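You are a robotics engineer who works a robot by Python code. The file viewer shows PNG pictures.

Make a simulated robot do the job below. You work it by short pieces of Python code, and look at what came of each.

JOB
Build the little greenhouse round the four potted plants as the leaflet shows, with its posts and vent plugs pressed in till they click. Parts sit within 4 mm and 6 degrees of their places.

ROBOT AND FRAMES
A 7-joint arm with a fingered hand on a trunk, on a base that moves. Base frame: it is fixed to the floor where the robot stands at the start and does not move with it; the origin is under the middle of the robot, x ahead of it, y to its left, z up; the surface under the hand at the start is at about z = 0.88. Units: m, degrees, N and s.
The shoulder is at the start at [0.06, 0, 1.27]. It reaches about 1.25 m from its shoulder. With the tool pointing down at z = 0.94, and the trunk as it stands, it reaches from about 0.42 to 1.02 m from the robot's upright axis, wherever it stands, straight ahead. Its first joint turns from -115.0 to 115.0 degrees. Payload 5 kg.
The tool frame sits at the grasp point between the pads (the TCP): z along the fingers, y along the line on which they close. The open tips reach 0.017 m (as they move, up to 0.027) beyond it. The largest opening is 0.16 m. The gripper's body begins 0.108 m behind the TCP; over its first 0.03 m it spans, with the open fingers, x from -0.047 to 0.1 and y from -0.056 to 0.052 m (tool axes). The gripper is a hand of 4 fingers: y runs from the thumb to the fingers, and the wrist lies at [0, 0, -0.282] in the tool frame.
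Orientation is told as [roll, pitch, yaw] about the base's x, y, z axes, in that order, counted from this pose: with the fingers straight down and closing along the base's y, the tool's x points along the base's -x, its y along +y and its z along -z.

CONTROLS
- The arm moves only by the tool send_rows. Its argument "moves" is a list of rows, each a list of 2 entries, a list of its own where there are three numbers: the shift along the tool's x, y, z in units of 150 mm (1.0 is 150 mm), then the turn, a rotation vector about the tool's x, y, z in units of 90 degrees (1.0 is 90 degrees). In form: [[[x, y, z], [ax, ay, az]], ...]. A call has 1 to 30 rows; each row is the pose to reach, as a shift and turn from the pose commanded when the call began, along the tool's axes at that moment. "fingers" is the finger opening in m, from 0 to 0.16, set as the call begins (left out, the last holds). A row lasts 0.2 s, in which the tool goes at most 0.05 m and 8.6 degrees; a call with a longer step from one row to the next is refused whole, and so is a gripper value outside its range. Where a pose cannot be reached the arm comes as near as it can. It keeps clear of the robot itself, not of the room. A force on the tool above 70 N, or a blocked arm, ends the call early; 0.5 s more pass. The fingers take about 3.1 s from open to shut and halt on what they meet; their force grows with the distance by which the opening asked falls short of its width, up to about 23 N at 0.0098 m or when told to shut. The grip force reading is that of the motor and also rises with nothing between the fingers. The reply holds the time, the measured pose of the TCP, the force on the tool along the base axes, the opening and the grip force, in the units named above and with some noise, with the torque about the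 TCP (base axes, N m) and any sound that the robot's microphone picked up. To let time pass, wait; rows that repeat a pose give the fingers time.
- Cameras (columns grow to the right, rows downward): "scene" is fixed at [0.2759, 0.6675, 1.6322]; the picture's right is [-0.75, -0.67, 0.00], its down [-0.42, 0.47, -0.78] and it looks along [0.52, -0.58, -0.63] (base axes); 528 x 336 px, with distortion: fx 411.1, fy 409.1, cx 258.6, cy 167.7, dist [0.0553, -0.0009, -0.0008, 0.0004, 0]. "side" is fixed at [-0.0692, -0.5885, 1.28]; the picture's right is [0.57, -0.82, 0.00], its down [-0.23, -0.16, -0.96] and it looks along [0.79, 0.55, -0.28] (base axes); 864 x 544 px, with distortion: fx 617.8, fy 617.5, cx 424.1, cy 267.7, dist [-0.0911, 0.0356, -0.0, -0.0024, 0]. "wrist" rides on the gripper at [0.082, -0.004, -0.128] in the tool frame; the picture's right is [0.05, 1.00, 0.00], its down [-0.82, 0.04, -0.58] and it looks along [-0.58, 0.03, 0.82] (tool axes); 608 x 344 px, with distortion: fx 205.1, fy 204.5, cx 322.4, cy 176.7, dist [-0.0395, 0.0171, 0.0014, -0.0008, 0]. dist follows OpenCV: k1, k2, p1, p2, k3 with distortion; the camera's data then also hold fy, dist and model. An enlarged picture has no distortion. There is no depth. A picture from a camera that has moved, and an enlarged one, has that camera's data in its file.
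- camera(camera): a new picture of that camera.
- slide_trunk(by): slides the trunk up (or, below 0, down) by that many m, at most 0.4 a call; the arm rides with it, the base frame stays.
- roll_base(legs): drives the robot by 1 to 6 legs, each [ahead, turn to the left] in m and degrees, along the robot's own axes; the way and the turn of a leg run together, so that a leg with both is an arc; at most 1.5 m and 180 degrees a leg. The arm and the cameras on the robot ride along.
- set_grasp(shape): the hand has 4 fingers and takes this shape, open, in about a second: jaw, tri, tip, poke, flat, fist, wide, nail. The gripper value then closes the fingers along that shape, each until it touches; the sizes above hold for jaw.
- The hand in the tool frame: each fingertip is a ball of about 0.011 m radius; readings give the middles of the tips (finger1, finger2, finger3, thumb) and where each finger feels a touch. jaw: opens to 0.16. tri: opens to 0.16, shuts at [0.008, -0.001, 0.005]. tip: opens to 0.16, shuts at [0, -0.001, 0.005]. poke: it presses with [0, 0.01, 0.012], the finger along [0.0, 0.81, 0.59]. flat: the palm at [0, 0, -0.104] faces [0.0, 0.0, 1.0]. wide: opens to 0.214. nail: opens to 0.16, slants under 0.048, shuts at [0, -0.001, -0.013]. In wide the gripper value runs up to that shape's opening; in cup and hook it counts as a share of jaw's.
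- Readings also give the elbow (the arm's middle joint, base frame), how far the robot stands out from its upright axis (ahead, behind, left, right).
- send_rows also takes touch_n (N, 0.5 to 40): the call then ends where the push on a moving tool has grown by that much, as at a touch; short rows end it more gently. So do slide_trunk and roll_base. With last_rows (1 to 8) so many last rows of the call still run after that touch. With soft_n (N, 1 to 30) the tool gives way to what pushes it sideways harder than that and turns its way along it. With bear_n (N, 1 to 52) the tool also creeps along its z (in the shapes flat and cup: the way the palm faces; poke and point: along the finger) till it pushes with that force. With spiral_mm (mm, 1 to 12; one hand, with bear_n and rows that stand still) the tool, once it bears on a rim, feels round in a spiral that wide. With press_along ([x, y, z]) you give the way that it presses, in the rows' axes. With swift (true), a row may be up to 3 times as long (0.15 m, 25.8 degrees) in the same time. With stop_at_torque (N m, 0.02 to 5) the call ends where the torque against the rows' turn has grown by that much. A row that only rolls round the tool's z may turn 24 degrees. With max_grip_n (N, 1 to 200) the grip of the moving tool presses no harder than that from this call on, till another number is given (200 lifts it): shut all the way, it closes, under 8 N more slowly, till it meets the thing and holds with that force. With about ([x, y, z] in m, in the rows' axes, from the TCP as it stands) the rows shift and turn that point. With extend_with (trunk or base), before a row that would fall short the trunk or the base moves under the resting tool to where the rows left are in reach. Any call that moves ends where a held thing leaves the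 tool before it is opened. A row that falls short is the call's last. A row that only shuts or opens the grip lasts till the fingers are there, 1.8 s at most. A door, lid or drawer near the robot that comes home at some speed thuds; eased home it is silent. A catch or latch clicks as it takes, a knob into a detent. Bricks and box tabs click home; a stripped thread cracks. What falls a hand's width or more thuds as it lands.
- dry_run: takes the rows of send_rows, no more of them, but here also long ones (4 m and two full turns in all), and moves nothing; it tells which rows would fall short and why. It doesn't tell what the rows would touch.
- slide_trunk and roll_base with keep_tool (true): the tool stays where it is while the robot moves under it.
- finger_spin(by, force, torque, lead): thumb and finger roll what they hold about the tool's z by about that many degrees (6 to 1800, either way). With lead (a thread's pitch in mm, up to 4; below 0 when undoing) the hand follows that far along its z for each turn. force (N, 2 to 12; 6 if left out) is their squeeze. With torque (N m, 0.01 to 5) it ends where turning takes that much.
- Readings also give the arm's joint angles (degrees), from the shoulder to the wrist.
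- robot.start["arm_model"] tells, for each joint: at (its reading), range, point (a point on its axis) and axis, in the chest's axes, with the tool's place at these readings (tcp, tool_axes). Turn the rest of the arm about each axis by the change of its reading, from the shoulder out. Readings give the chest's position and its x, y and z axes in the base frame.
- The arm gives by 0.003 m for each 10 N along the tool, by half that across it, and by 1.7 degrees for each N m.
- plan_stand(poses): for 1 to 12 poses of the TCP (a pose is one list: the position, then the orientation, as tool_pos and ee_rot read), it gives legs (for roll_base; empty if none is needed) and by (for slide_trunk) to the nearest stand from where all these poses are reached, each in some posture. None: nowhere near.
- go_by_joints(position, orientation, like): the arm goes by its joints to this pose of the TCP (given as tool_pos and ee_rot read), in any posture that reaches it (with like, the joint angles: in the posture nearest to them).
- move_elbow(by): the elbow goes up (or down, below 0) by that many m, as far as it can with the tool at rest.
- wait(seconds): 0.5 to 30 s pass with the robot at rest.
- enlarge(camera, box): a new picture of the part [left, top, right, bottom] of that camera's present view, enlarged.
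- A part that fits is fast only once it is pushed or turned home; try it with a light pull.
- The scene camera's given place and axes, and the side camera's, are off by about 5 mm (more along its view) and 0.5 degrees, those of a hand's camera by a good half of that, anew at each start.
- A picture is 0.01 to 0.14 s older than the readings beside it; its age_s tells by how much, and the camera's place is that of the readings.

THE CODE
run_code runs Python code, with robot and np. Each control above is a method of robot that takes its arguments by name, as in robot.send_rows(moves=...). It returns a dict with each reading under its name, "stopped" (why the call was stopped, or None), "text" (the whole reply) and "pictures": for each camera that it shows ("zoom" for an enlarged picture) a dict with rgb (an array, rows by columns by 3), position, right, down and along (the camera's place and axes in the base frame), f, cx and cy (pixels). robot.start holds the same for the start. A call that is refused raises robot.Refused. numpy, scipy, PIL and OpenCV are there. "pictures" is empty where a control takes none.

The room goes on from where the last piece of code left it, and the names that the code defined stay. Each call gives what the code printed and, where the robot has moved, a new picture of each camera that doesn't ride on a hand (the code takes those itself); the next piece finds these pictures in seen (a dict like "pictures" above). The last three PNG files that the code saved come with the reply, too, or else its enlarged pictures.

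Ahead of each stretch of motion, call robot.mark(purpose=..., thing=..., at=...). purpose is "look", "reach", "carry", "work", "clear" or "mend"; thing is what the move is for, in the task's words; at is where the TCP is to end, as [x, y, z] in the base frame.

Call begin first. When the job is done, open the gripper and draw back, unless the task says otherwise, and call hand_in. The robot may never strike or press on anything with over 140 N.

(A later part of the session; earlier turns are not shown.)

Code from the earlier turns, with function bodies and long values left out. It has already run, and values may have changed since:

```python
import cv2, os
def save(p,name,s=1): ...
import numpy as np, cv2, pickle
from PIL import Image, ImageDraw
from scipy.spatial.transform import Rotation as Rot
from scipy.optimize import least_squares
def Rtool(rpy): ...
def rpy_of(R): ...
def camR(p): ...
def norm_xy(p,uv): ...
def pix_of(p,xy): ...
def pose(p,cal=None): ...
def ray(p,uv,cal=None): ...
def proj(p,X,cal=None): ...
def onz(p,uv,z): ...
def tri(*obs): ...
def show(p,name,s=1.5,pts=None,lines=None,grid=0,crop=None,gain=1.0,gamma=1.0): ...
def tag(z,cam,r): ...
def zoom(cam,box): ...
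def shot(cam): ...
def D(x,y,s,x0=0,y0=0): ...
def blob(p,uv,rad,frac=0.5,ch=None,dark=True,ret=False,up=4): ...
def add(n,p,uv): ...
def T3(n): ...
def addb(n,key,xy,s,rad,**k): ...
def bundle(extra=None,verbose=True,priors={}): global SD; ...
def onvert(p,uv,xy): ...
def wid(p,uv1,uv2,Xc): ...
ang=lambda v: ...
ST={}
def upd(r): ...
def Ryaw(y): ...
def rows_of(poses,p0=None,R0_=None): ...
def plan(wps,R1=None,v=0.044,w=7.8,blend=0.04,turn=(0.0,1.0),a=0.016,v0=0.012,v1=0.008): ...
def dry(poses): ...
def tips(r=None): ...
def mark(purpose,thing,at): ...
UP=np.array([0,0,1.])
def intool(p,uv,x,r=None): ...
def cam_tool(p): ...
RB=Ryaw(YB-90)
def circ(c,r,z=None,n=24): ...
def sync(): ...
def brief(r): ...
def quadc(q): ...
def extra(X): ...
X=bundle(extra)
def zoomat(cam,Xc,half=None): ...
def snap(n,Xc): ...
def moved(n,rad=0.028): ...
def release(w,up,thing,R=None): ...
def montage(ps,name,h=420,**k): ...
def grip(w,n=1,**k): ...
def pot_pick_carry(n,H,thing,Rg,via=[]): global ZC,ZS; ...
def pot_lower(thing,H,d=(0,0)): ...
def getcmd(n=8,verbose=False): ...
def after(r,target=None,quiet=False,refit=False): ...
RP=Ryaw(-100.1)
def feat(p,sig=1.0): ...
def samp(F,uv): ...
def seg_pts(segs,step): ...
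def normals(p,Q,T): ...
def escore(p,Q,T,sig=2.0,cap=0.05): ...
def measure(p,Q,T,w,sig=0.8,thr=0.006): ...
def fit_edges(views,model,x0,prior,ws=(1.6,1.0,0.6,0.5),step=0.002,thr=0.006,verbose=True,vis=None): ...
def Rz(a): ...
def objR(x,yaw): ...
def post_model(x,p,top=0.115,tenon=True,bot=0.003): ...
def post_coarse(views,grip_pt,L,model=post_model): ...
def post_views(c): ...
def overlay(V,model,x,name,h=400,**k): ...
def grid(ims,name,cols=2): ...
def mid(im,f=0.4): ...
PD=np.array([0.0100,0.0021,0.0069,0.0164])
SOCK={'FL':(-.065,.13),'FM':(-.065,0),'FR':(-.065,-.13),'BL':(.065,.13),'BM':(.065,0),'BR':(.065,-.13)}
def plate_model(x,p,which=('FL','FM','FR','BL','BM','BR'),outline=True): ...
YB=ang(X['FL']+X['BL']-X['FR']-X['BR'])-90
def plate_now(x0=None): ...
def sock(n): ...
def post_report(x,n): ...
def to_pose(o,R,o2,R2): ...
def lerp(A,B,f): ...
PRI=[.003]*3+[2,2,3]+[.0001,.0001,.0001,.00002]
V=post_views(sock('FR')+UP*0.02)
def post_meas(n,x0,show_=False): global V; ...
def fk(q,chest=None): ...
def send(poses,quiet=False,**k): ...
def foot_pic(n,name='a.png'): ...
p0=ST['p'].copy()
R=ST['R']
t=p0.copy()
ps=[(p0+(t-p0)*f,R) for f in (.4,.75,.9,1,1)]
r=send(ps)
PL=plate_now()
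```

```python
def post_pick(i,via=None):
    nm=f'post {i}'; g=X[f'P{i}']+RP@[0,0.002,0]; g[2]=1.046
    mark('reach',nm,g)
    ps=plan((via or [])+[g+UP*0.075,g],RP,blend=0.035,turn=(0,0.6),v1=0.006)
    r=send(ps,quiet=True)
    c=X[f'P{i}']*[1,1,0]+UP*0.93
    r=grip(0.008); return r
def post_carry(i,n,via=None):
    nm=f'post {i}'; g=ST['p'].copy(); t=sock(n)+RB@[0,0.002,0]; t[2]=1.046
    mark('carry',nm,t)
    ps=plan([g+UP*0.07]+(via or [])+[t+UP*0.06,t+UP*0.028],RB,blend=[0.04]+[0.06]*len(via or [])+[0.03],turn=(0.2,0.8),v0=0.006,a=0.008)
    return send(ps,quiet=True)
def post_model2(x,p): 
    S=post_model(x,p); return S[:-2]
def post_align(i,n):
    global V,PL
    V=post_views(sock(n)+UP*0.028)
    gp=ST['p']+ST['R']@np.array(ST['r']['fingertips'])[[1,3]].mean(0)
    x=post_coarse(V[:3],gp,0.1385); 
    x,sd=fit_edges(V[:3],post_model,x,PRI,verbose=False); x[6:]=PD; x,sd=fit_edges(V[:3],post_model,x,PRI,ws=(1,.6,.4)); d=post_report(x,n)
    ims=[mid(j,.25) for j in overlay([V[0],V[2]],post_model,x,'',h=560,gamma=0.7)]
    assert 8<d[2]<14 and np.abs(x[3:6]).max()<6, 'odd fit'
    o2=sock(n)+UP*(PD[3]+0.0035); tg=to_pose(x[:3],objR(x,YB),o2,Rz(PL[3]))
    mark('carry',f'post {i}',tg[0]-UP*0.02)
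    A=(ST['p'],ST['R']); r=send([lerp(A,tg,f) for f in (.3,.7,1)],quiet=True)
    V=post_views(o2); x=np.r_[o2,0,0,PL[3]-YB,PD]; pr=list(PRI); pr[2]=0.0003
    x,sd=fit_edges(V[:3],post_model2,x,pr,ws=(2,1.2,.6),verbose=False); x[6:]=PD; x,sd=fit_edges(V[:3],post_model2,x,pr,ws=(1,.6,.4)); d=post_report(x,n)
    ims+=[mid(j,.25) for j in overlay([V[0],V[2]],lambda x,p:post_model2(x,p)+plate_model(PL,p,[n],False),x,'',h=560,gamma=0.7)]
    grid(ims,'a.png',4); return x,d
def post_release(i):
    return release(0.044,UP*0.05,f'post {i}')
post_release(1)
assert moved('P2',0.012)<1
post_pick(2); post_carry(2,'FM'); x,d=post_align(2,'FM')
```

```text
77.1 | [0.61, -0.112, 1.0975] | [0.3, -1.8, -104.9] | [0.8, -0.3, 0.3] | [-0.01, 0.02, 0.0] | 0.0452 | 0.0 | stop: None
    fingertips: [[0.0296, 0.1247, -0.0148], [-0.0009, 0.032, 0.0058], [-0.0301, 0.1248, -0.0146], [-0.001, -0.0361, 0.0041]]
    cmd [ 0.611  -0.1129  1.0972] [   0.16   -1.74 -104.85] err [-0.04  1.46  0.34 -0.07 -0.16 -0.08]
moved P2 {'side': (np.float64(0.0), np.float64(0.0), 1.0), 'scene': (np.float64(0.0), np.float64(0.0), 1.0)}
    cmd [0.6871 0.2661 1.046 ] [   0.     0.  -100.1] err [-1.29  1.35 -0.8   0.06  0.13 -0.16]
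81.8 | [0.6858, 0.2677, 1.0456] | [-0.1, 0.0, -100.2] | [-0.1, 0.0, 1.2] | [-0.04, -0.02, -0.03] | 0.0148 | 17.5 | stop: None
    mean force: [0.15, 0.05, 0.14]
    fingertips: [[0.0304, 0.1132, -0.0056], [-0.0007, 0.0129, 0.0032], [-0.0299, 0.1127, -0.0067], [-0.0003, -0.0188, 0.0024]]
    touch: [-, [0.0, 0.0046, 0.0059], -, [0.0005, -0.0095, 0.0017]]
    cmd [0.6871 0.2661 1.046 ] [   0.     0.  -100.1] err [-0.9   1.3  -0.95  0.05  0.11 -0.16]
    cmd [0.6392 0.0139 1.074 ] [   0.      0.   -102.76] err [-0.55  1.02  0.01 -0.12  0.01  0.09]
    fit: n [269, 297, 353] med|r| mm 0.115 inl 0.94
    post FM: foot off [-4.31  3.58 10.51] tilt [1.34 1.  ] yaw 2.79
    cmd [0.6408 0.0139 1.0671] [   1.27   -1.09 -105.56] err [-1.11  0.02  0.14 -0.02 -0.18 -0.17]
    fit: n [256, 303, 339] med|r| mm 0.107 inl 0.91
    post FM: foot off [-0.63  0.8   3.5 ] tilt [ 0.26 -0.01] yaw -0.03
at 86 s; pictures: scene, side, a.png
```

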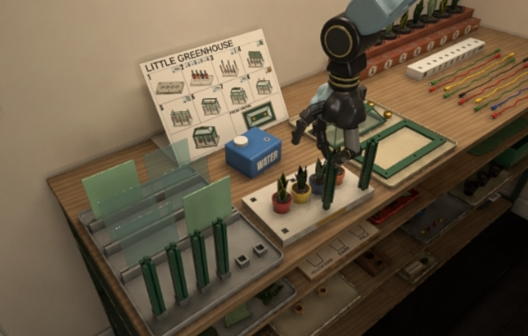

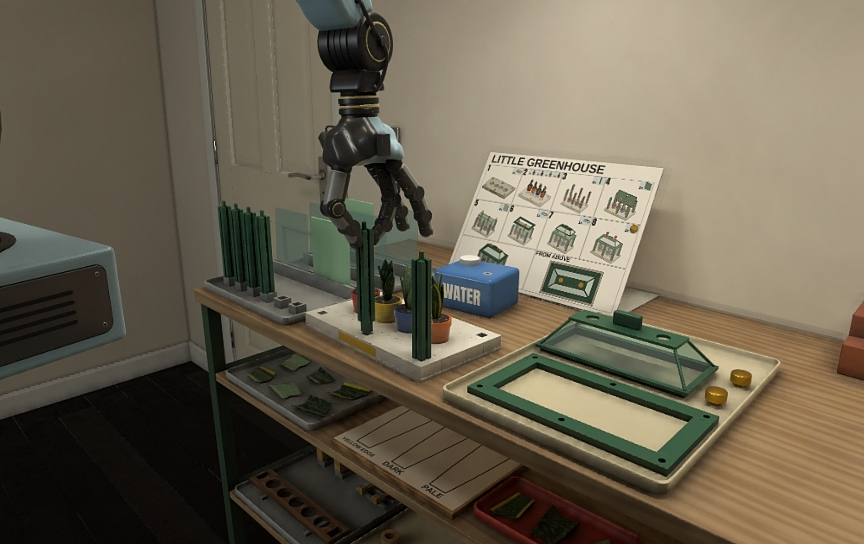

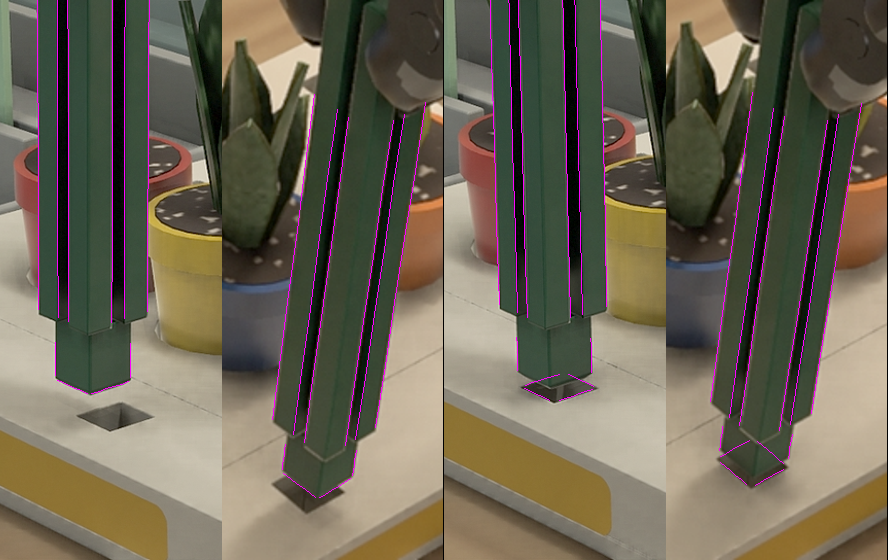

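```python
def post_insert(i,n,d):
    nm=f'post {i}'; p0=ST['p'].copy(); R=ST['R']; dd=np.r_[-d[:2]/1000,0]; D_=d[2]+16.4
    mark('carry',nm,p0+dd-UP*D_/1000)
    zs=[0.8,1.8,d[2]-0.5,d[2]+1,d[2]+3,d[2]+6,d[2]+9.5,d[2]+12.5,D_-2,D_-0.5]
    r=send([(p0+dd-UP*z/1000,R) for z in zs],touch_n=5,quiet=True)
    print('    F',r['ft_force'])
    if p0[2]-ST['m'][0][2]<(D_-4)/1000: foot_pic(n); return False
    p1=ST['p'].copy(); mark('work',nm,p1-UP*0.003)
    r=send([(p1-UP*z/1000,R) for z in (1.5,3,4.3,5.5,6.7,7.8,8.8,9.6)],touch_n=18,quiet=True)
    print('    press F',r['ft_force'],'heard',r.get('heard'))
    if 'snap' not in str(r.get('heard')) and 'click' not in str(r.get('heard')): foot_pic(n); return False
    p2=ST['p'].copy(); t=p2+UP*(r['ft_force'][2]+3.0)*0.000465; mark('work',nm,t)
    r=send([(p2+(t-p2)*f,R) for f in (.45,.85,1,1)],quiet=True); print('    pull F',r['ft_force'],r.get('mean force'),r.get('heard'))
    foot_pic(n); return True
ok=post_insert(2,'FM',d); print(ok)
```

```text
cmd [0.6414 0.0131 1.0477] [   1.27   -1.09 -105.56] err [ 0.38 -0.13 -0.4  -0.11 -0.14 -0.07]
    F [0.5, -0.1, 0.2]
    cmd [0.6414 0.0131 1.0381] [   1.27   -1.09 -105.56] err [-0.05  0.82  4.35 -0.02 -0.26 -0.07]
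    press F [-2.5, 0.3, 15.6] heard snap
    cmd [0.6414 0.0131 1.0468] [   1.27   -1.09 -105.56] err [ 1.1   0.67 -1.35 -0.04 -0.09 -0.06]
    pull F [-2.0, 0.8, -2.5] None None
True
at 91 s; pictures: scene, side, a.png
```

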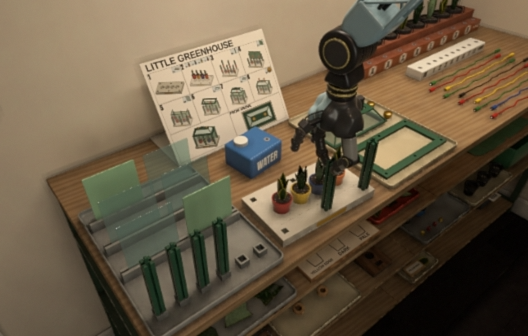

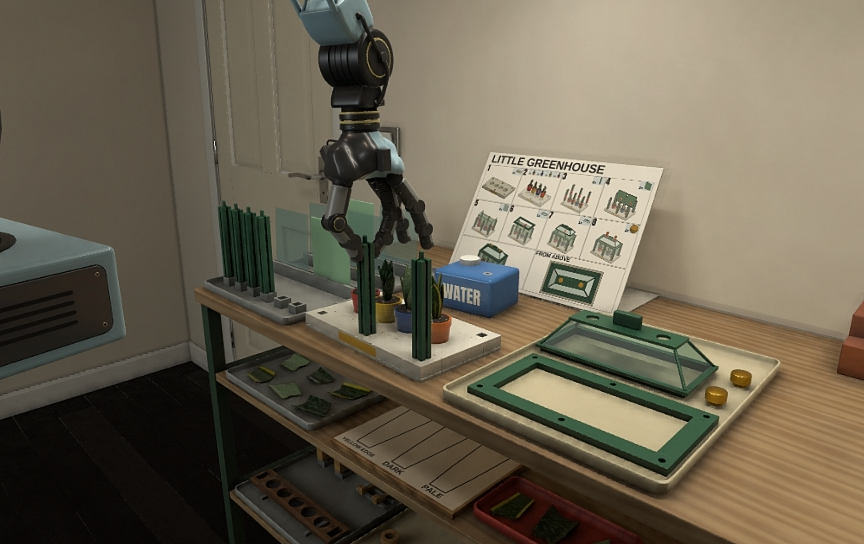

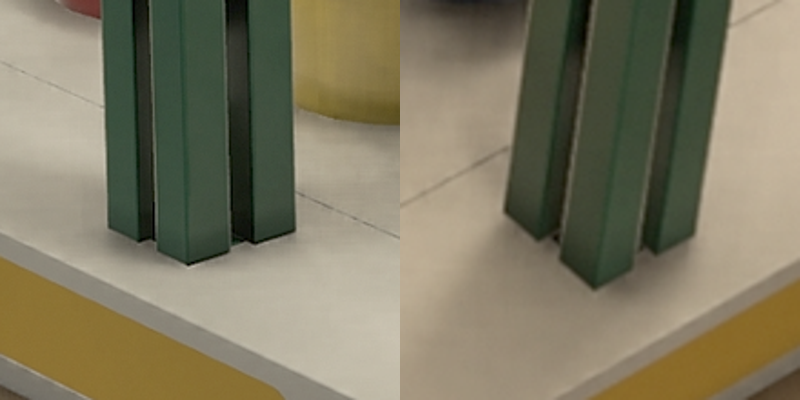

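```python
RPOST=Rtool([0.7,-1.3,-105.1])
def post_carry(i,n,via=None):
    nm=f'post {i}'; g=ST['p'].copy(); t=sock(n)+[0.003,-0.0008,0]; t[2]=1.046
    mark('carry',nm,t)
    ps=plan([g+UP*0.07]+(via or [])+[t+UP*0.06,t+UP*0.028],RPOST,blend=[0.04]+[0.06]*len(via or [])+[0.03],turn=(0.2,0.8),v0=0.006,a=0.008)
    return send(ps,quiet=True)
PL=plate_now(PL)
post_release(2)
assert moved('P3',0.012)<1
post_pick(3); post_carry(3,'FL'); x,d=post_align(3,'FL')
```

```text
fit: n [395, 422] med|r| mm 0.04 inl 0.9
    plate shift mm [-0.02 -0.01 -0.02] deg 0.0
93.8 | [0.6414, 0.0142, 1.0969] | [1.5, -1.0, -105.5] | [0.3, -0.2, 0.2] | [-0.01, 0.01, 0.0] | 0.0447 | 0.0 | stop: None
    fingertips: [[0.0299, 0.1169, -0.0083], [0.0005, 0.031, 0.0069], [-0.0299, 0.1239, -0.0157], [0.0004, -0.0347, 0.0035]]
    cmd [0.6414 0.0131 1.0968] [   1.27   -1.09 -105.56] err [ 0.51  1.2  -0.17 -0.01 -0.21 -0.02]
moved P3 {'side': (np.float64(0.0), np.float64(0.0), 1.0), 'scene': (np.float64(0.0), np.float64(0.0), 0.99)}
    cmd [0.6958 0.3154 1.046 ] [   0.     0.  -100.1] err [ 1.54 -0.25  0.1  -0.12  0.02  0.13]
98.1 | [0.6971, 0.315, 1.0462] | [0.1, -0.1, -100.0] | [0.7, 0.3, 0.0] | [0.02, -0.05, 0.01] | 0.0141 | 14.6 | stop: None
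    mean force: [-0.12, 0.13, 0.15]
    fingertips: [[0.0294, 0.1116, -0.005], [0.0003, 0.0167, 0.006], [-0.0289, 0.1118, -0.0041], [0.0, -0.0208, 0.004]]
    touch: [-, [-0.0002, 0.0076, 0.0062], -, [-0.0004, -0.0115, 0.0041]]
    cmd [0.6958 0.3154 1.046 ] [   0.     0.  -100.1] err [ 1.83 -0.11 -0.34 -0.14 -0.05  0.13]
    cmd [0.6688 0.1404 1.074 ] [   0.7   -1.3 -105.1] err [-0.29  0.77 -0.85  0.15 -0.03  0.16]
    fit: n [292, 315, 351] med|r| mm 0.086 inl 0.96
    post FL: foot off [-1.4   0.94  9.03] tilt [ 0.28 -0.  ] yaw -0.40
    cmd [0.6702 0.1402 1.0685] [   0.77   -1.58 -104.7 ] err [ 0.13 -0.21 -0.36 -0.21 -0.01 -0.27]
    fit: n [276, 325, 342] med|r| mm 0.077 inl 0.95
    post FL: foot off [-0.3  -1.53  3.5 ] tilt [-0.56  0.06] yaw -0.31
at 102 s; pictures: scene, side, a.png
```

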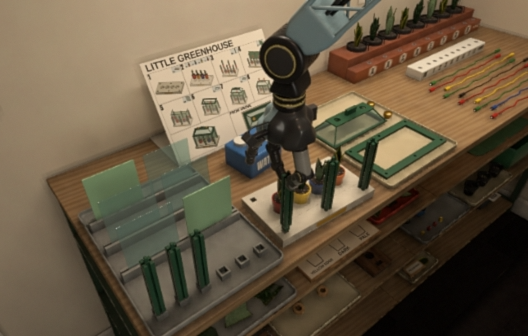

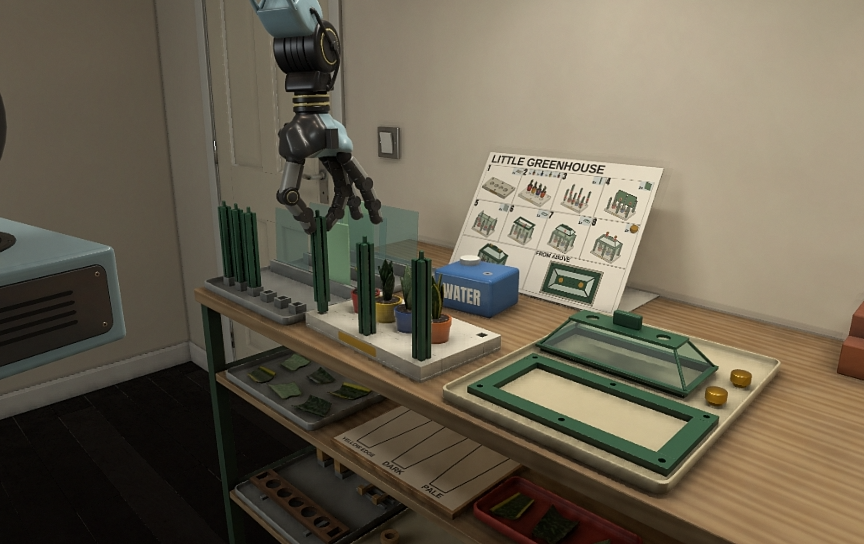

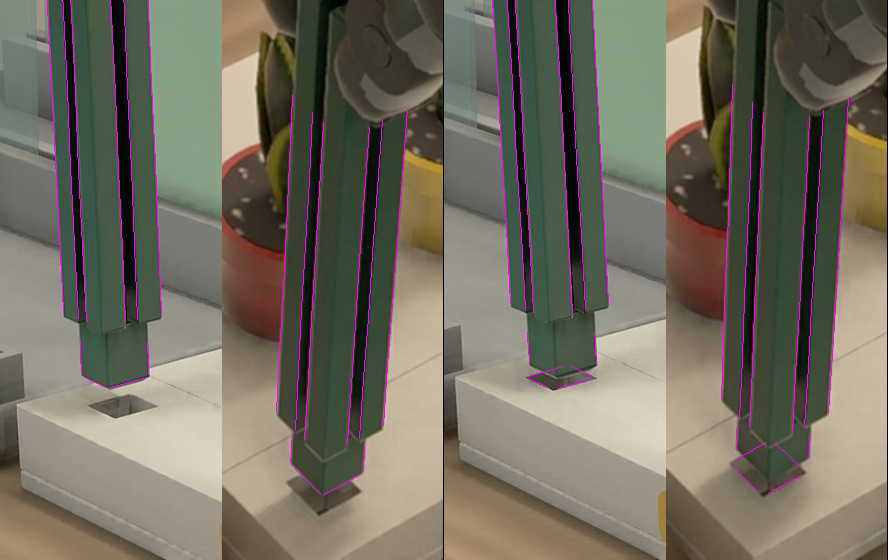

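```python
def post_fine(i,n,x,d,zt=2.0):
    global V
    dd=np.r_[-d[:2],zt-d[2]]/1000; mark('carry',f'post {i}',ST['p']+dd-UP*0.018)
    p0=ST['p'].copy(); k=2 if abs(dd[2])>0.004 else 1
    send([(p0+dd*(j+1)/k,ST['R']) for j in range(k)],quiet=True)
    x=x.copy(); x[:3]+=dd; V=post_views(x[:3]); pr=list(PRI); pr[2]=0.0003
    x,sd=fit_edges(V[:3],post_model2,x,pr,ws=(2,1.2,.6),verbose=False); x[6:]=PD; x,sd=fit_edges(V[:3],post_model2,x,pr,ws=(1,.6,.4)); d=post_report(x,n)
    return x,d
x,d=post_fine(3,'FL',x,d,2.5)
if np.linalg.norm(d[:2])<1.2: ok=post_insert(3,'FL',d); print(ok)
```

```text
cmd [0.6705 0.1418 1.0675] [   0.77   -1.58 -104.7 ] err [ 1.3   0.11  0.45 -0.33  0.01 -0.29]
    fit: n [272, 326, 339] med|r| mm 0.079 inl 0.96
    post FL: foot off [ 0.79 -0.07  2.5 ] tilt [-0.56 -0.23] yaw -0.34
    cmd [0.6697 0.1419 1.0491] [   0.77   -1.58 -104.7 ] err [ 0.26  0.4  -1.25 -0.3  -0.01 -0.23]
    F [-0.6, -0.5, -0.5]
    cmd [0.6697 0.1419 1.0395] [   0.77   -1.58 -104.7 ] err [ 0.91 -0.36  4.42 -0.28 -0.16 -0.3 ]
    press F [0.7, -2.9, 12.4] heard snap
    cmd [0.6697 0.1419 1.0466] [   0.77   -1.58 -104.7 ] err [ 1.11 -0.71 -1.01 -0.29 -0.13 -0.29]
    pull F [2.1, -1.9, -1.3] None None
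True
at 108 s; pictures: scene, side, a.png
```

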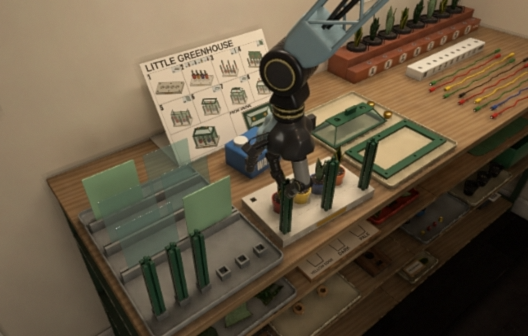

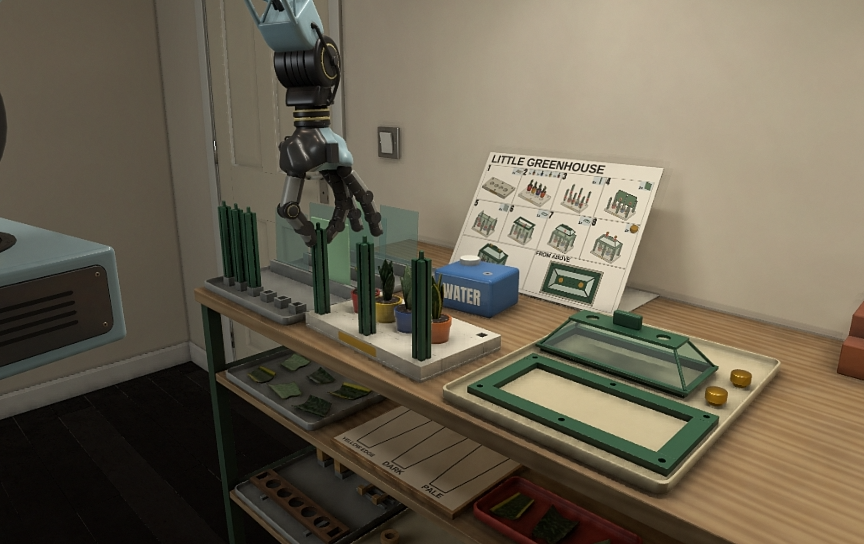

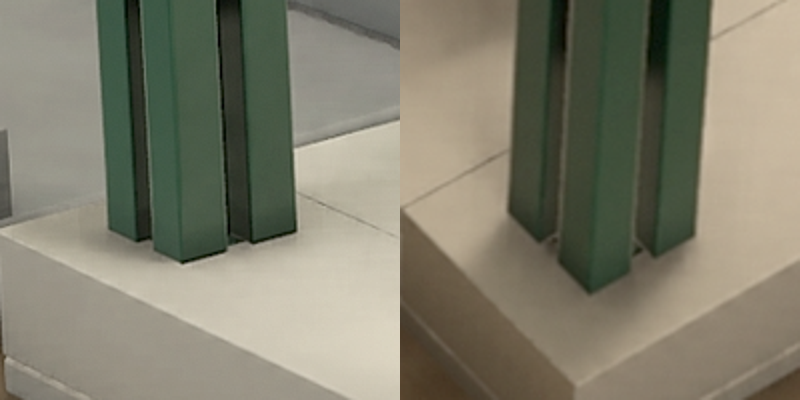

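```python
def post_align(i,n):
    global V
    V=post_views(sock(n)+UP*0.028)
    gp=ST['p']+ST['R']@np.array(ST['r']['fingertips'])[[1,3]].mean(0)
    x=post_coarse(V[:3],gp,0.1385); 
    x,sd=fit_edges(V[:3],post_model,x,PRI,verbose=False); x[6:]=PD; x,sd=fit_edges(V[:3],post_model,x,PRI,ws=(1,.6,.4)); d=post_report(x,n)
    ims=[mid(j,.25) for j in overlay([V[0],V[2]],post_model,x,'',h=560,gamma=0.7)]; grid(ims,'a.png',4)
    assert 7.5<d[2]<14 and np.abs(x[3:6]).max()<6, 'odd fit'
    if np.abs(x[3:5]).max()<0.9 and abs(x[5]+YB-PL[3])<1.4:
        x,d=post_fine(i,n,x,d,3.0)
    else:
        o2=sock(n)+UP*(PD[3]+0.0035); tg=to_pose(x[:3],objR(x,YB),o2,Rz(PL[3]))
        mark('carry',f'post {i}',tg[0]-UP*0.02)
        A=(ST['p'],ST['R']); r=send([lerp(A,tg,f) for f in (.3,.7,1)],quiet=True)
        V=post_views(o2); x=np.r_[o2,0,0,PL[3]-YB,PD]; pr=list(PRI); pr[2]=0.0003
        x,sd=fit_edges(V[:3],post_model2,x,pr,ws=(2,1.2,.6),verbose=False); x[6:]=PD; x,sd=fit_edges(V[:3],post_model2,x,pr,ws=(1,.6,.4)); d=post_report(x,n)
    ims+=[mid(j,.25) for j in overlay([V[0],V[2]],lambda x,p:post_model2(x,p)+plate_model(PL,p,[n],False),x,'',h=560,gamma=0.7)]
    grid(ims,'a.png',4); return x,d
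def post_insert(i,n,d):
    nm=f'post {i}'; p0=ST['p'].copy(); R=ST['R']; dd=np.r_[-d[:2]/1000,0]; D_=d[2]+16.4
    mark('carry',nm,p0+dd-UP*D_/1000)
    zs=[0.8,1.8,max(d[2]-0.3,2.5),d[2]+1,d[2]+3,d[2]+6,d[2]+9.5,d[2]+12.5,D_-2,D_-0.5]
    r=send([(p0+dd-UP*z/1000,R) for z in zs],touch_n=5,quiet=True)
    print('    F',r['ft_force'])
    if p0[2]-ST['m'][0][2]<(D_-4)/1000: foot_pic(n); return False
    p1=ST['p'].copy(); mark('work',nm,p1-UP*0.003)
    r=send([(p1-UP*z/1000,R) for z in (1.5,3,4.3,5.5,6.7,7.8,8.8,9.6)],touch_n=18,quiet=True)
    print('    press F',r['ft_force'],'heard',r.get('heard'))
    if 'snap' not in str(r.get('heard')) and 'click' not in str(r.get('heard')): foot_pic(n); return False
    p2=ST['p'].copy(); t=p2+UP*(r['ft_force'][2]+4.5)*0.000465; mark('work',nm,t)
    r=send([(p2+(t-p2)*f,R) for f in (.45,.85,1,1)],quiet=True); print('    pull F',r['ft_force'],r.get('heard'))
    foot_pic(n); return True
PL=plate_now(PL)
post_release(3)
assert moved('P4',0.012)<1
VIA=[np.array([0.738,0.22,1.112]),np.array([0.787,0.118,1.108])]
post_pick(4); post_carry(4,'BR',VIA); x,d=post_align(4,'BR')
```

```text
fit: n [394, 405] med|r| mm 0.04 inl 0.9
    plate shift mm [-0.01 -0.01 -0.03] deg 0.01
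110.2 | [0.6691, 0.142, 1.0967] | [0.9, -1.9, -105.0] | [0.4, -0.5, 0.0] | [-0.02, 0.02, 0.04] | 0.0446 | 0.0 | stop: None
    fingertips: [[0.0296, 0.1248, -0.0153], [-0.0005, 0.0321, 0.0051], [-0.0299, 0.1241, -0.0138], [-0.0001, -0.0349, 0.0047]]
    cmd [0.6697 0.1419 1.0966] [   0.77   -1.58 -104.7 ] err [-0.32  0.52 -0.1  -0.3  -0.09 -0.24]
moved P4 {'side': (np.float64(0.0), np.float64(0.0), 1.0), 'scene': (np.float64(0.0), np.float64(0.0), 0.99)}
    cmd [0.7046 0.3647 1.046 ] [   0.     0.  -100.1] err [ 0.15  0.99 -2.01 -0.01 -0.12  0.21]
114.0 | [0.7048, 0.3663, 1.0446] | [0.2, 0.0, -99.9] | [-0.3, 0.9, 1.4] | [-0.01, -0.03, -0.01] | 0.016 | 20.4 | stop: None
    mean force: [0.16, -0.04, -0.02]
    fingertips: [[0.0302, 0.1098, -0.0032], [0.0006, 0.0132, 0.0033], [-0.0297, 0.1073, -0.0018], [-0.0001, -0.0174, 0.0033]]
    touch: [-, [0.0002, 0.0065, 0.0044], -, [-0.0007, -0.0093, 0.0009]]
    cmd [0.7046 0.3647 1.046 ] [   0.     0.  -100.1] err [ 0.47  1.09 -2.47 -0.01 -0.16  0.2 ]
    cmd [ 0.7386 -0.1418  1.074 ] [   0.7   -1.3 -105.1] err [ 1.31 -0.   -0.03 -0.13  0.31  0.08]
    fit: n [269, 299, 351] med|r| mm 0.116 inl 0.84
    post BR: foot off [-5.72  0.88 11.04] tilt [0.47 2.26] yaw 0.55
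    cmd [ 0.738  -0.1414  1.0667] [   3.01   -1.16 -105.7 ] err [ 0.92 -0.59 -0.78  0.02  0.04 -0.1 ]
    fit: n [255, 306, 334] med|r| mm 0.121 inl 0.85
    post BR: foot off [0.01 0.33 3.5 ] tilt [ 0.11 -0.09] yaw -0.31
at 119 s; pictures: scene, side, a.png
```

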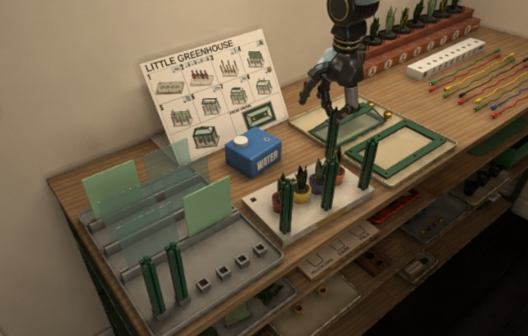

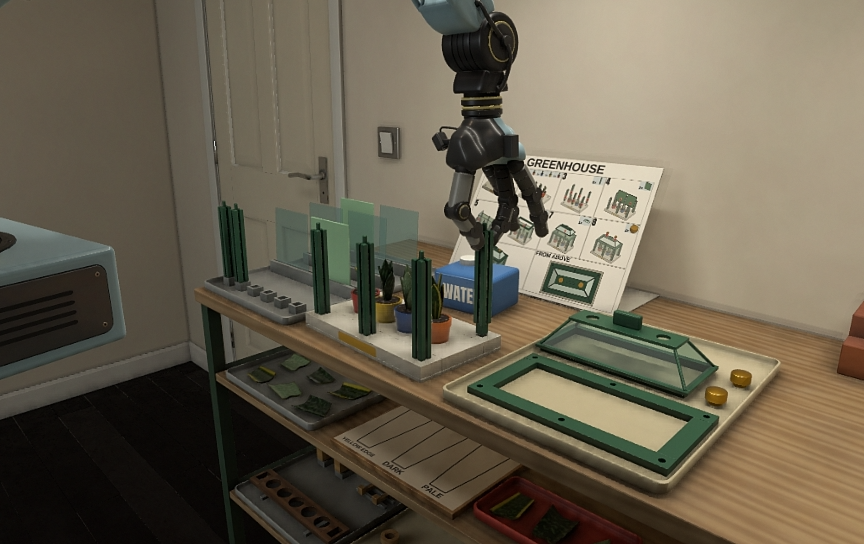

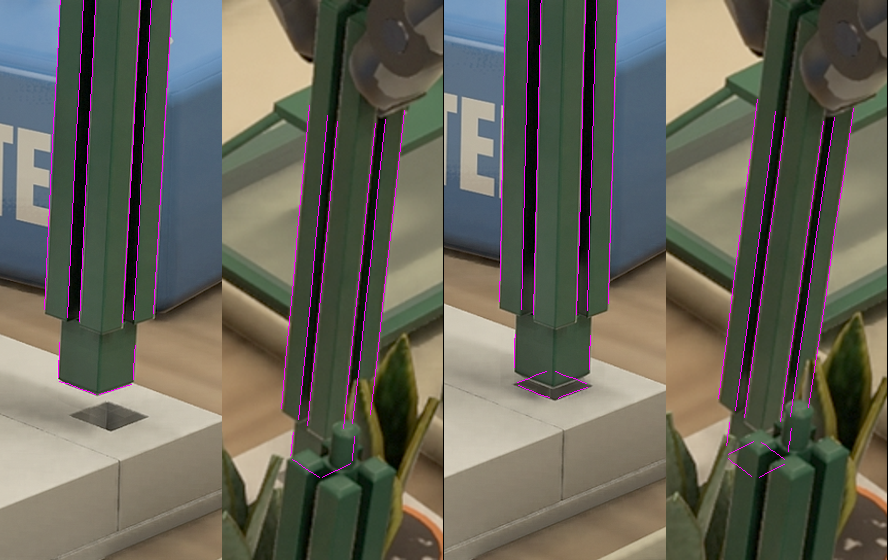

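```python
ok=post_insert(4,'BR',d); print(ok); os.replace('a.png','b.png')
if ok:
    post_release(4)
    assert moved('P5',0.012)<1
    post_pick(5); post_carry(5,'BM',VIA); x,d=post_align(5,'BM')
```

```text
cmd [ 0.738  -0.1418  1.0473] [   3.01   -1.16 -105.7 ] err [ 0.66  0.24 -0.39  0.02  0.05 -0.1 ]
    F [0.7, 0.1, -1.4]
    cmd [ 0.738  -0.1418  1.0377] [   3.01   -1.16 -105.7 ] err [ 1.19  0.59  5.5   0.02 -0.04 -0.11]
    press F [-1.3, 0.2, 12.7] heard snap
    cmd [ 0.738  -0.1418  1.0457] [   3.01   -1.16 -105.7 ] err [ 0.46  0.84 -1.11  0.11  0.04 -0.16]
    pull F [0.0, -0.1, -2.3] None
True
127.1 | [0.7387, -0.1414, 1.0973] | [3.0, -1.0, -105.8] | [0.4, 0.4, 0.2] | [0.01, 0.07, 0.01] | 0.0445 | 0.2 | stop: None
    fingertips: [[0.0305, 0.1206, -0.0123], [-0.0001, 0.0327, 0.0058], [-0.0305, 0.1251, -0.0148], [0.0, -0.0349, 0.0036]]
    cmd [ 0.738  -0.1418  1.0957] [   3.01   -1.16 -105.7 ] err [ 0.82  0.4   0.89  0.06  0.02 -0.1 ]
moved P5 {'side': (np.float64(0.0), np.float64(0.0), 1.0), 'scene': (np.float64(0.0), np.float64(0.0), 1.0)}
    cmd [0.7134 0.414  1.046 ] [   0.     0.  -100.1] err [ 0.64 -0.49 -0.82  0.01 -0.02 -0.14]
132.4 | [0.7141, 0.4136, 1.0461] | [0.1, 0.0, -100.2] | [1.5, -0.4, -0.3] | [0.01, -0.03, 0.03] | 0.018 | 22.9 | stop: None
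    mean force: [-0.09, 0.0, 0.22]
    fingertips: [[0.0303, 0.1076, -0.0019], [0.0003, 0.0168, 0.0047], [-0.0302, 0.1095, -0.0033], [-0.0003, -0.0202, 0.003]]
    touch: [-, [0.0007, 0.0106, 0.0051], -, [0.0003, -0.0102, 0.0024]]
    cmd [0.7134 0.414  1.046 ] [   0.     0.  -100.1] err [ 0.54 -0.57 -0.74  0.01 -0.12 -0.14]
    cmd [ 0.7671 -0.015   1.074 ] [   0.7   -1.3 -105.1] err [ 0.06  0.35 -1.01 -0.23 -0.19  0.  ]
    fit: n [214, 269, 349] med|r| mm 0.135 inl 0.78
    post BM: foot off [ 0.68 -4.37 10.19] tilt [-1.54  0.99] yaw -1.32
    cmd [ 0.7637 -0.0149  1.0674] [   1.26    0.44 -103.79] err [ 0.74  0.07  0.18 -0.15 -0.04  0.09]
    fit: n [180, 228, 288] med|r| mm 0.093 inl 0.85
    post BM: foot off [-0.95  1.02  3.5 ] tilt [-0.06  0.23] yaw 4.90
at 137 s; pictures: scene, side, b.png, a.png
```

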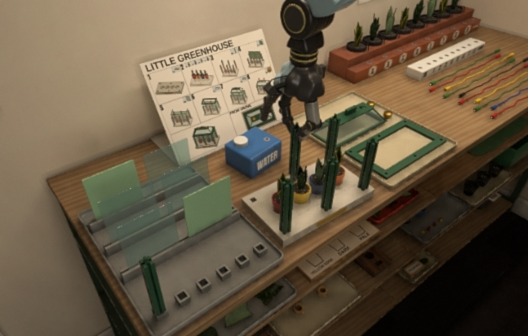

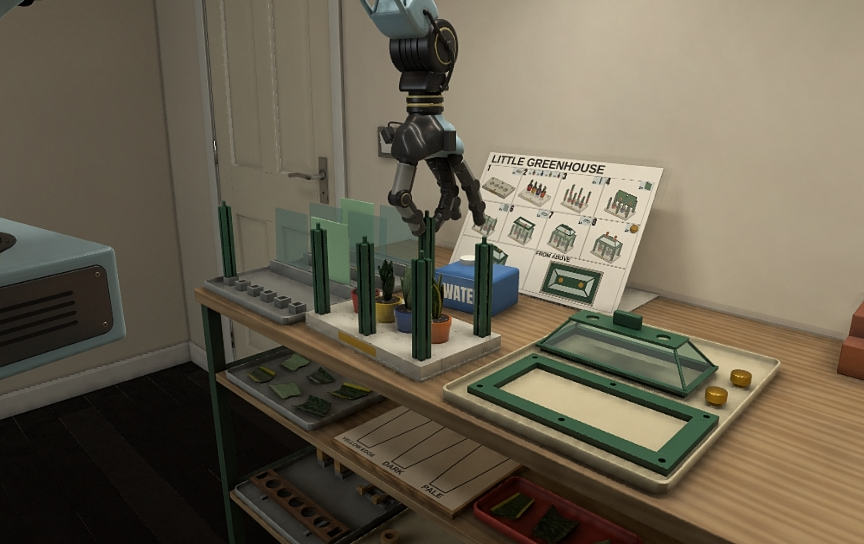

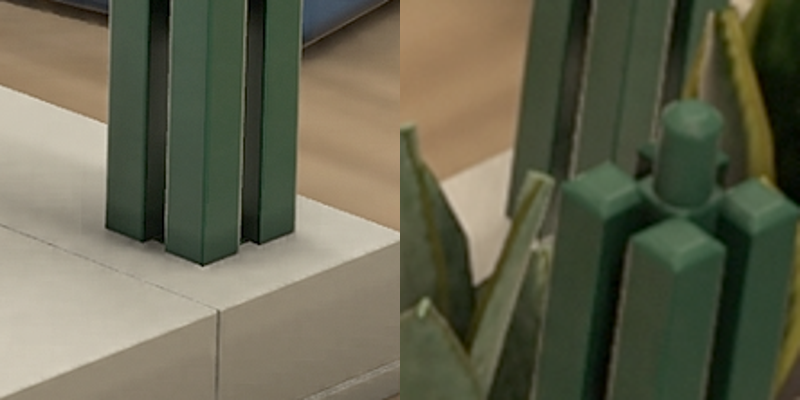

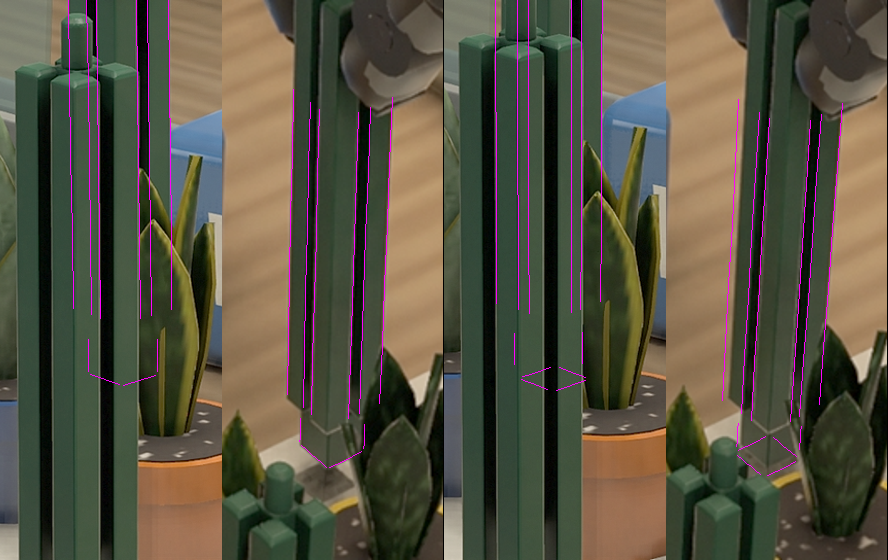

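```python
Wd=zoomat('wrist',sock('BM')+UP*.03,170); Wn=zoomat('wrist',sock('BM')+UP*.04,60)
show(Wd,'a.png',1.8,lines=[list(s) for s in plate_model(PL,Wd)],gamma=0.8)
show(Wn,'b.png',1.6,lines=[list(s) for s in plate_model(PL,Wd)],gamma=0.8)
```

```text
at 137 s; pictures: a.png, b.png
```

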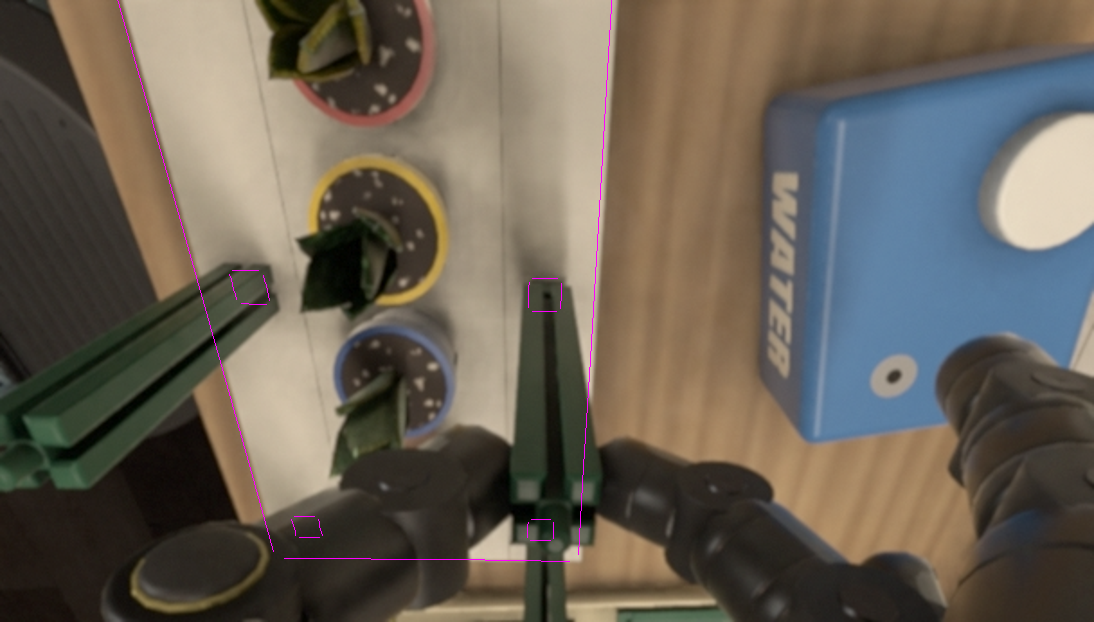

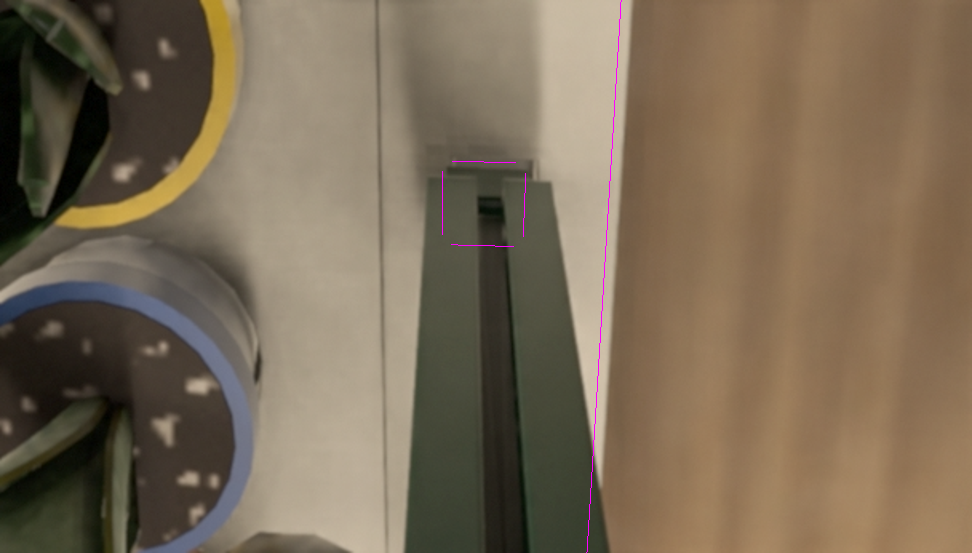

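```python
PLACED=['FR','FM','FL','BR']
def occl(p,Q,skip=(),extra=()):
    o=pose(p)[0]; ok=np.ones(len(Q),bool)
    cyl=[(sock(n),0.0150,0.904,1.057) for n in PLACED if n not in skip]+[(sock(n),0.0045,1.05,1.067) for n in PLACED if n not in skip]
    cyl+=[(X[h],0.027,0.904,1.016) for h in ('H1','H2','H3','H4')]+list(extra)
    d=Q-o
    for c,r,z0,z1 in cyl:
        a=(d[:,:2]**2).sum(1)+1e-12; oc=o[:2]-c[:2]; b=d[:,:2]@oc; disc=b*b-a*(oc@oc-r*r); hit=disc>0; sq=np.sqrt(np.maximum(disc,0))
        t0=np.clip((-b-sq)/a,0,1); t1=np.clip((-b+sq)/a,0,1); za=o[2]+d[:,2]*t0; zb=o[2]+d[:,2]*t1
        ok&=~(hit&(t1>t0)&(np.maximum(za,zb)>z0)&(np.minimum(za,zb)<z1))
    return ok
def hand_caps():
    F=np.array(ST['r']['fingertips']); caps=[]
    for k,t in enumerate(F):
        sg=-1 if k==3 else 1; base=np.array([t[0],sg*0.036,-0.112]); v=t-base; L=np.linalg.norm(v); u=v/L
        nrm=np.array([0,u[2],-u[1]])*sg; bul=0.45*np.sqrt(max(0.134**2-L*L,1e-6))
        pip=base+v*0.50+nrm*bul; dip=base+v*0.83+nrm*bul*0.62; rr=0.0185 if k==3 else 0.016
        caps+=[(base,pip,rr),(pip,dip,rr),(dip,t,0.0145)]
    caps+=[(np.array([0,-.02,-.15]),np.array([0,.02,-.15]),0.052)]
    pm,Rm=ST['m']; return [(pm+Rm@a,pm+Rm@b,r) for a,b,r in caps]
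def hand_vis(p,Q):
    o=pose(p)[0]; ok=np.ones(len(Q),bool); d=Q-o; L2=(d*d).sum(1)
    for a,b,r in hand_caps():
        for t in np.linspace(0,1,5):
            c=a+(b-a)*t; s=np.clip(d@(c-o)/L2,0,1); ok&=np.linalg.norm(o+s[:,None]*d-c,axis=1)>r
    return ok
def vis_all(p,Q): return occl(p,Q)&hand_vis(p,Q)
def upright_post(n,p,z0=0.004,z1=0.146):
    x=np.r_[sock(n),0,0,PL[3]-YB,PD]; q=dict(p); q['cam']=p['cam']
    R=Rz(PL[3]); o=x[:3]; h,gv=PD[:2]; cam=R.T@(pose(p)[0]-o); sx,sy=np.sign(cam[:2]); S=[]
    E=[(h,-h),(-h,h)] if min(abs(cam[0]),abs(cam[1]))>h else ([(h,-h),(h,h)] if abs(cam[0])>abs(cam[1]) else [(-h,h),(h,h)])
    return [(o+R@[a*sx,b*sy,z0],o+R@[a*sx,b*sy,z1]) for a,b in E]
def refine_wrist(pics,extra_segs=[],extra_occ=(),name=None):
    """pose of the wrist camera from the plate's outline and the standing posts; applied to all pics of this stand"""
    p=pics[0]; R=Rz(PL[3]); a,b=PL[5],PL[6]
    out=[((-a,-b,0),(-a,b,0)),((-a,-b,0),(a,-b,0)),((-a,b,0),(a,b,0)),((a,-b,0),(a,b,0))]
    segs=[(PL[:3]+R@np.array(A),PL[:3]+R@np.array(B)) for A,B in out]+plate_model(PL,p,[n for n in SOCK if n not in PLACED and np.linalg.norm((sock(n)-ST['p'])[:2])>0.03],False)+extra_segs
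    Q,T,I=seg_pts(segs,0.003); k=occl(p,Q,extra=extra_occ)&hand_vis(p,Q); Q,T=Q[k],T[k]
    for n in PLACED:
        q,t,_=seg_pts(upright_post(n,p),0.004); k=occl(p,q,skip=[n],extra=extra_occ)&hand_vis(p,q); Q=np.vstack([Q,q[k]]); T=np.vstack([T,t[k]])
    o,Rc=pose(p); k=((Q-o)@Rc[:,2])>0.05; Q,T=Q[k],T[k]
    pos0,R0_=p.get('pos0',p['position']),p.get('R0',p['R']); y=np.zeros(6); pr=np.array([.0015]*3+[.003]*3)
    def setp(q,y): q['position']=pos0+R0_@y[:3]; q['R']=R0_@Rot.from_rotvec(y[3:]).as_matrix()
    for w in (5,3,2,1.5):
        setp(p,y); m,n,ok,wt=measure(p,Q,T,w*p['f']/370)
        def res(y):
            setp(p,y); return np.r_[((proj(p,Q[ok])-m[ok])*n[ok]).sum(1)*wt[ok]/(0.6*p['f']/370),y/pr]
        s=least_squares(res,y,x_scale=pr,loss='cauchy',f_scale=max(w/2,0.8)); y=s.x
    for q in pics: q['pos0'],q['R0']=pos0,R0_; setp(q,y)
    print('    wrist refine',(y[:3]*1000).round(2),np.degrees(y[3:]).round(2),'n',ok.sum(),'med',np.median(np.abs(s.fun[:-6])).round(2))
    if name: show(p,name,1.8,pts=Q[ok][::3],gamma=0.8)
    return y
Wf=zoomat('wrist',sock('BM')+UP*.03,230)
y=refine_wrist([Wf,Wd,Wn],extra_occ=[(sock('BM'),.016,.905,1.09)],name='a.png')
def post_model3(x,p):
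    S=post_model(x,p,top=0.13)
    return S if p['cam']=='wrist' else S[:-2]
V=post_views(x[:3]); V[3]=Wn
x0=np.r_[sock('BM')+[0,0,PD[3]+.0035],0,0,PL[3]-YB,PD]; pr=list(PRI); pr[2]=0.0005
from scipy.optimize import minimize
best=[]
for dx in (-3,0,3):
  for dy in (-3,0,3):
    xx=x0.copy(); xx[:2]+=[dx/1000,dy/1000]
    xx,sd=fit_edges(V[1:],post_model3,xx,pr,ws=(1.6,1,.6),vis=vis_all,verbose=False)
    sc=0
    for p in V[1:]:
        Q,T,_=seg_pts(post_model3(xx,p),0.002); k=vis_all(p,Q); sc+=escore(p,Q[k],T[k],1.0)
    best.append((sc,xx)); 
best.sort(key=lambda a:-a[0]); print([round(b_[0]) for b_ in best]); x=best[0][1]; x[6:]=PD
x,sd=fit_edges(V[1:],post_model3,x,pr,ws=(1,.6,.4),vis=vis_all); d=post_report(x,'BM'); print(sd)
grid([mid(j,.3) for j in overlay(V[1:],lambda x,p:post_model3(x,p)+plate_model(PL,p,['BM'],False),x,'',h=640,gamma=0.7)],'b.png',3)
```

```text
wrist refine [-3.38  0.18  0.64] [0.05 0.26 0.17] n 195 med 0.15
[559, 555, 554, 444, 369, 357, 339, 268, 202]
    fit: n [109, 227, 238] med|r| mm 0.088 inl 0.88
    post BM: foot off [-1.05  0.11  3.09] tilt [0.01 0.13] yaw 1.28
[0.0001 0.0001 0.0005 0.077  0.0312 0.2087 0.     0.     0.0001 0.    ]
at 137 s; pictures: a.png, b.png
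```

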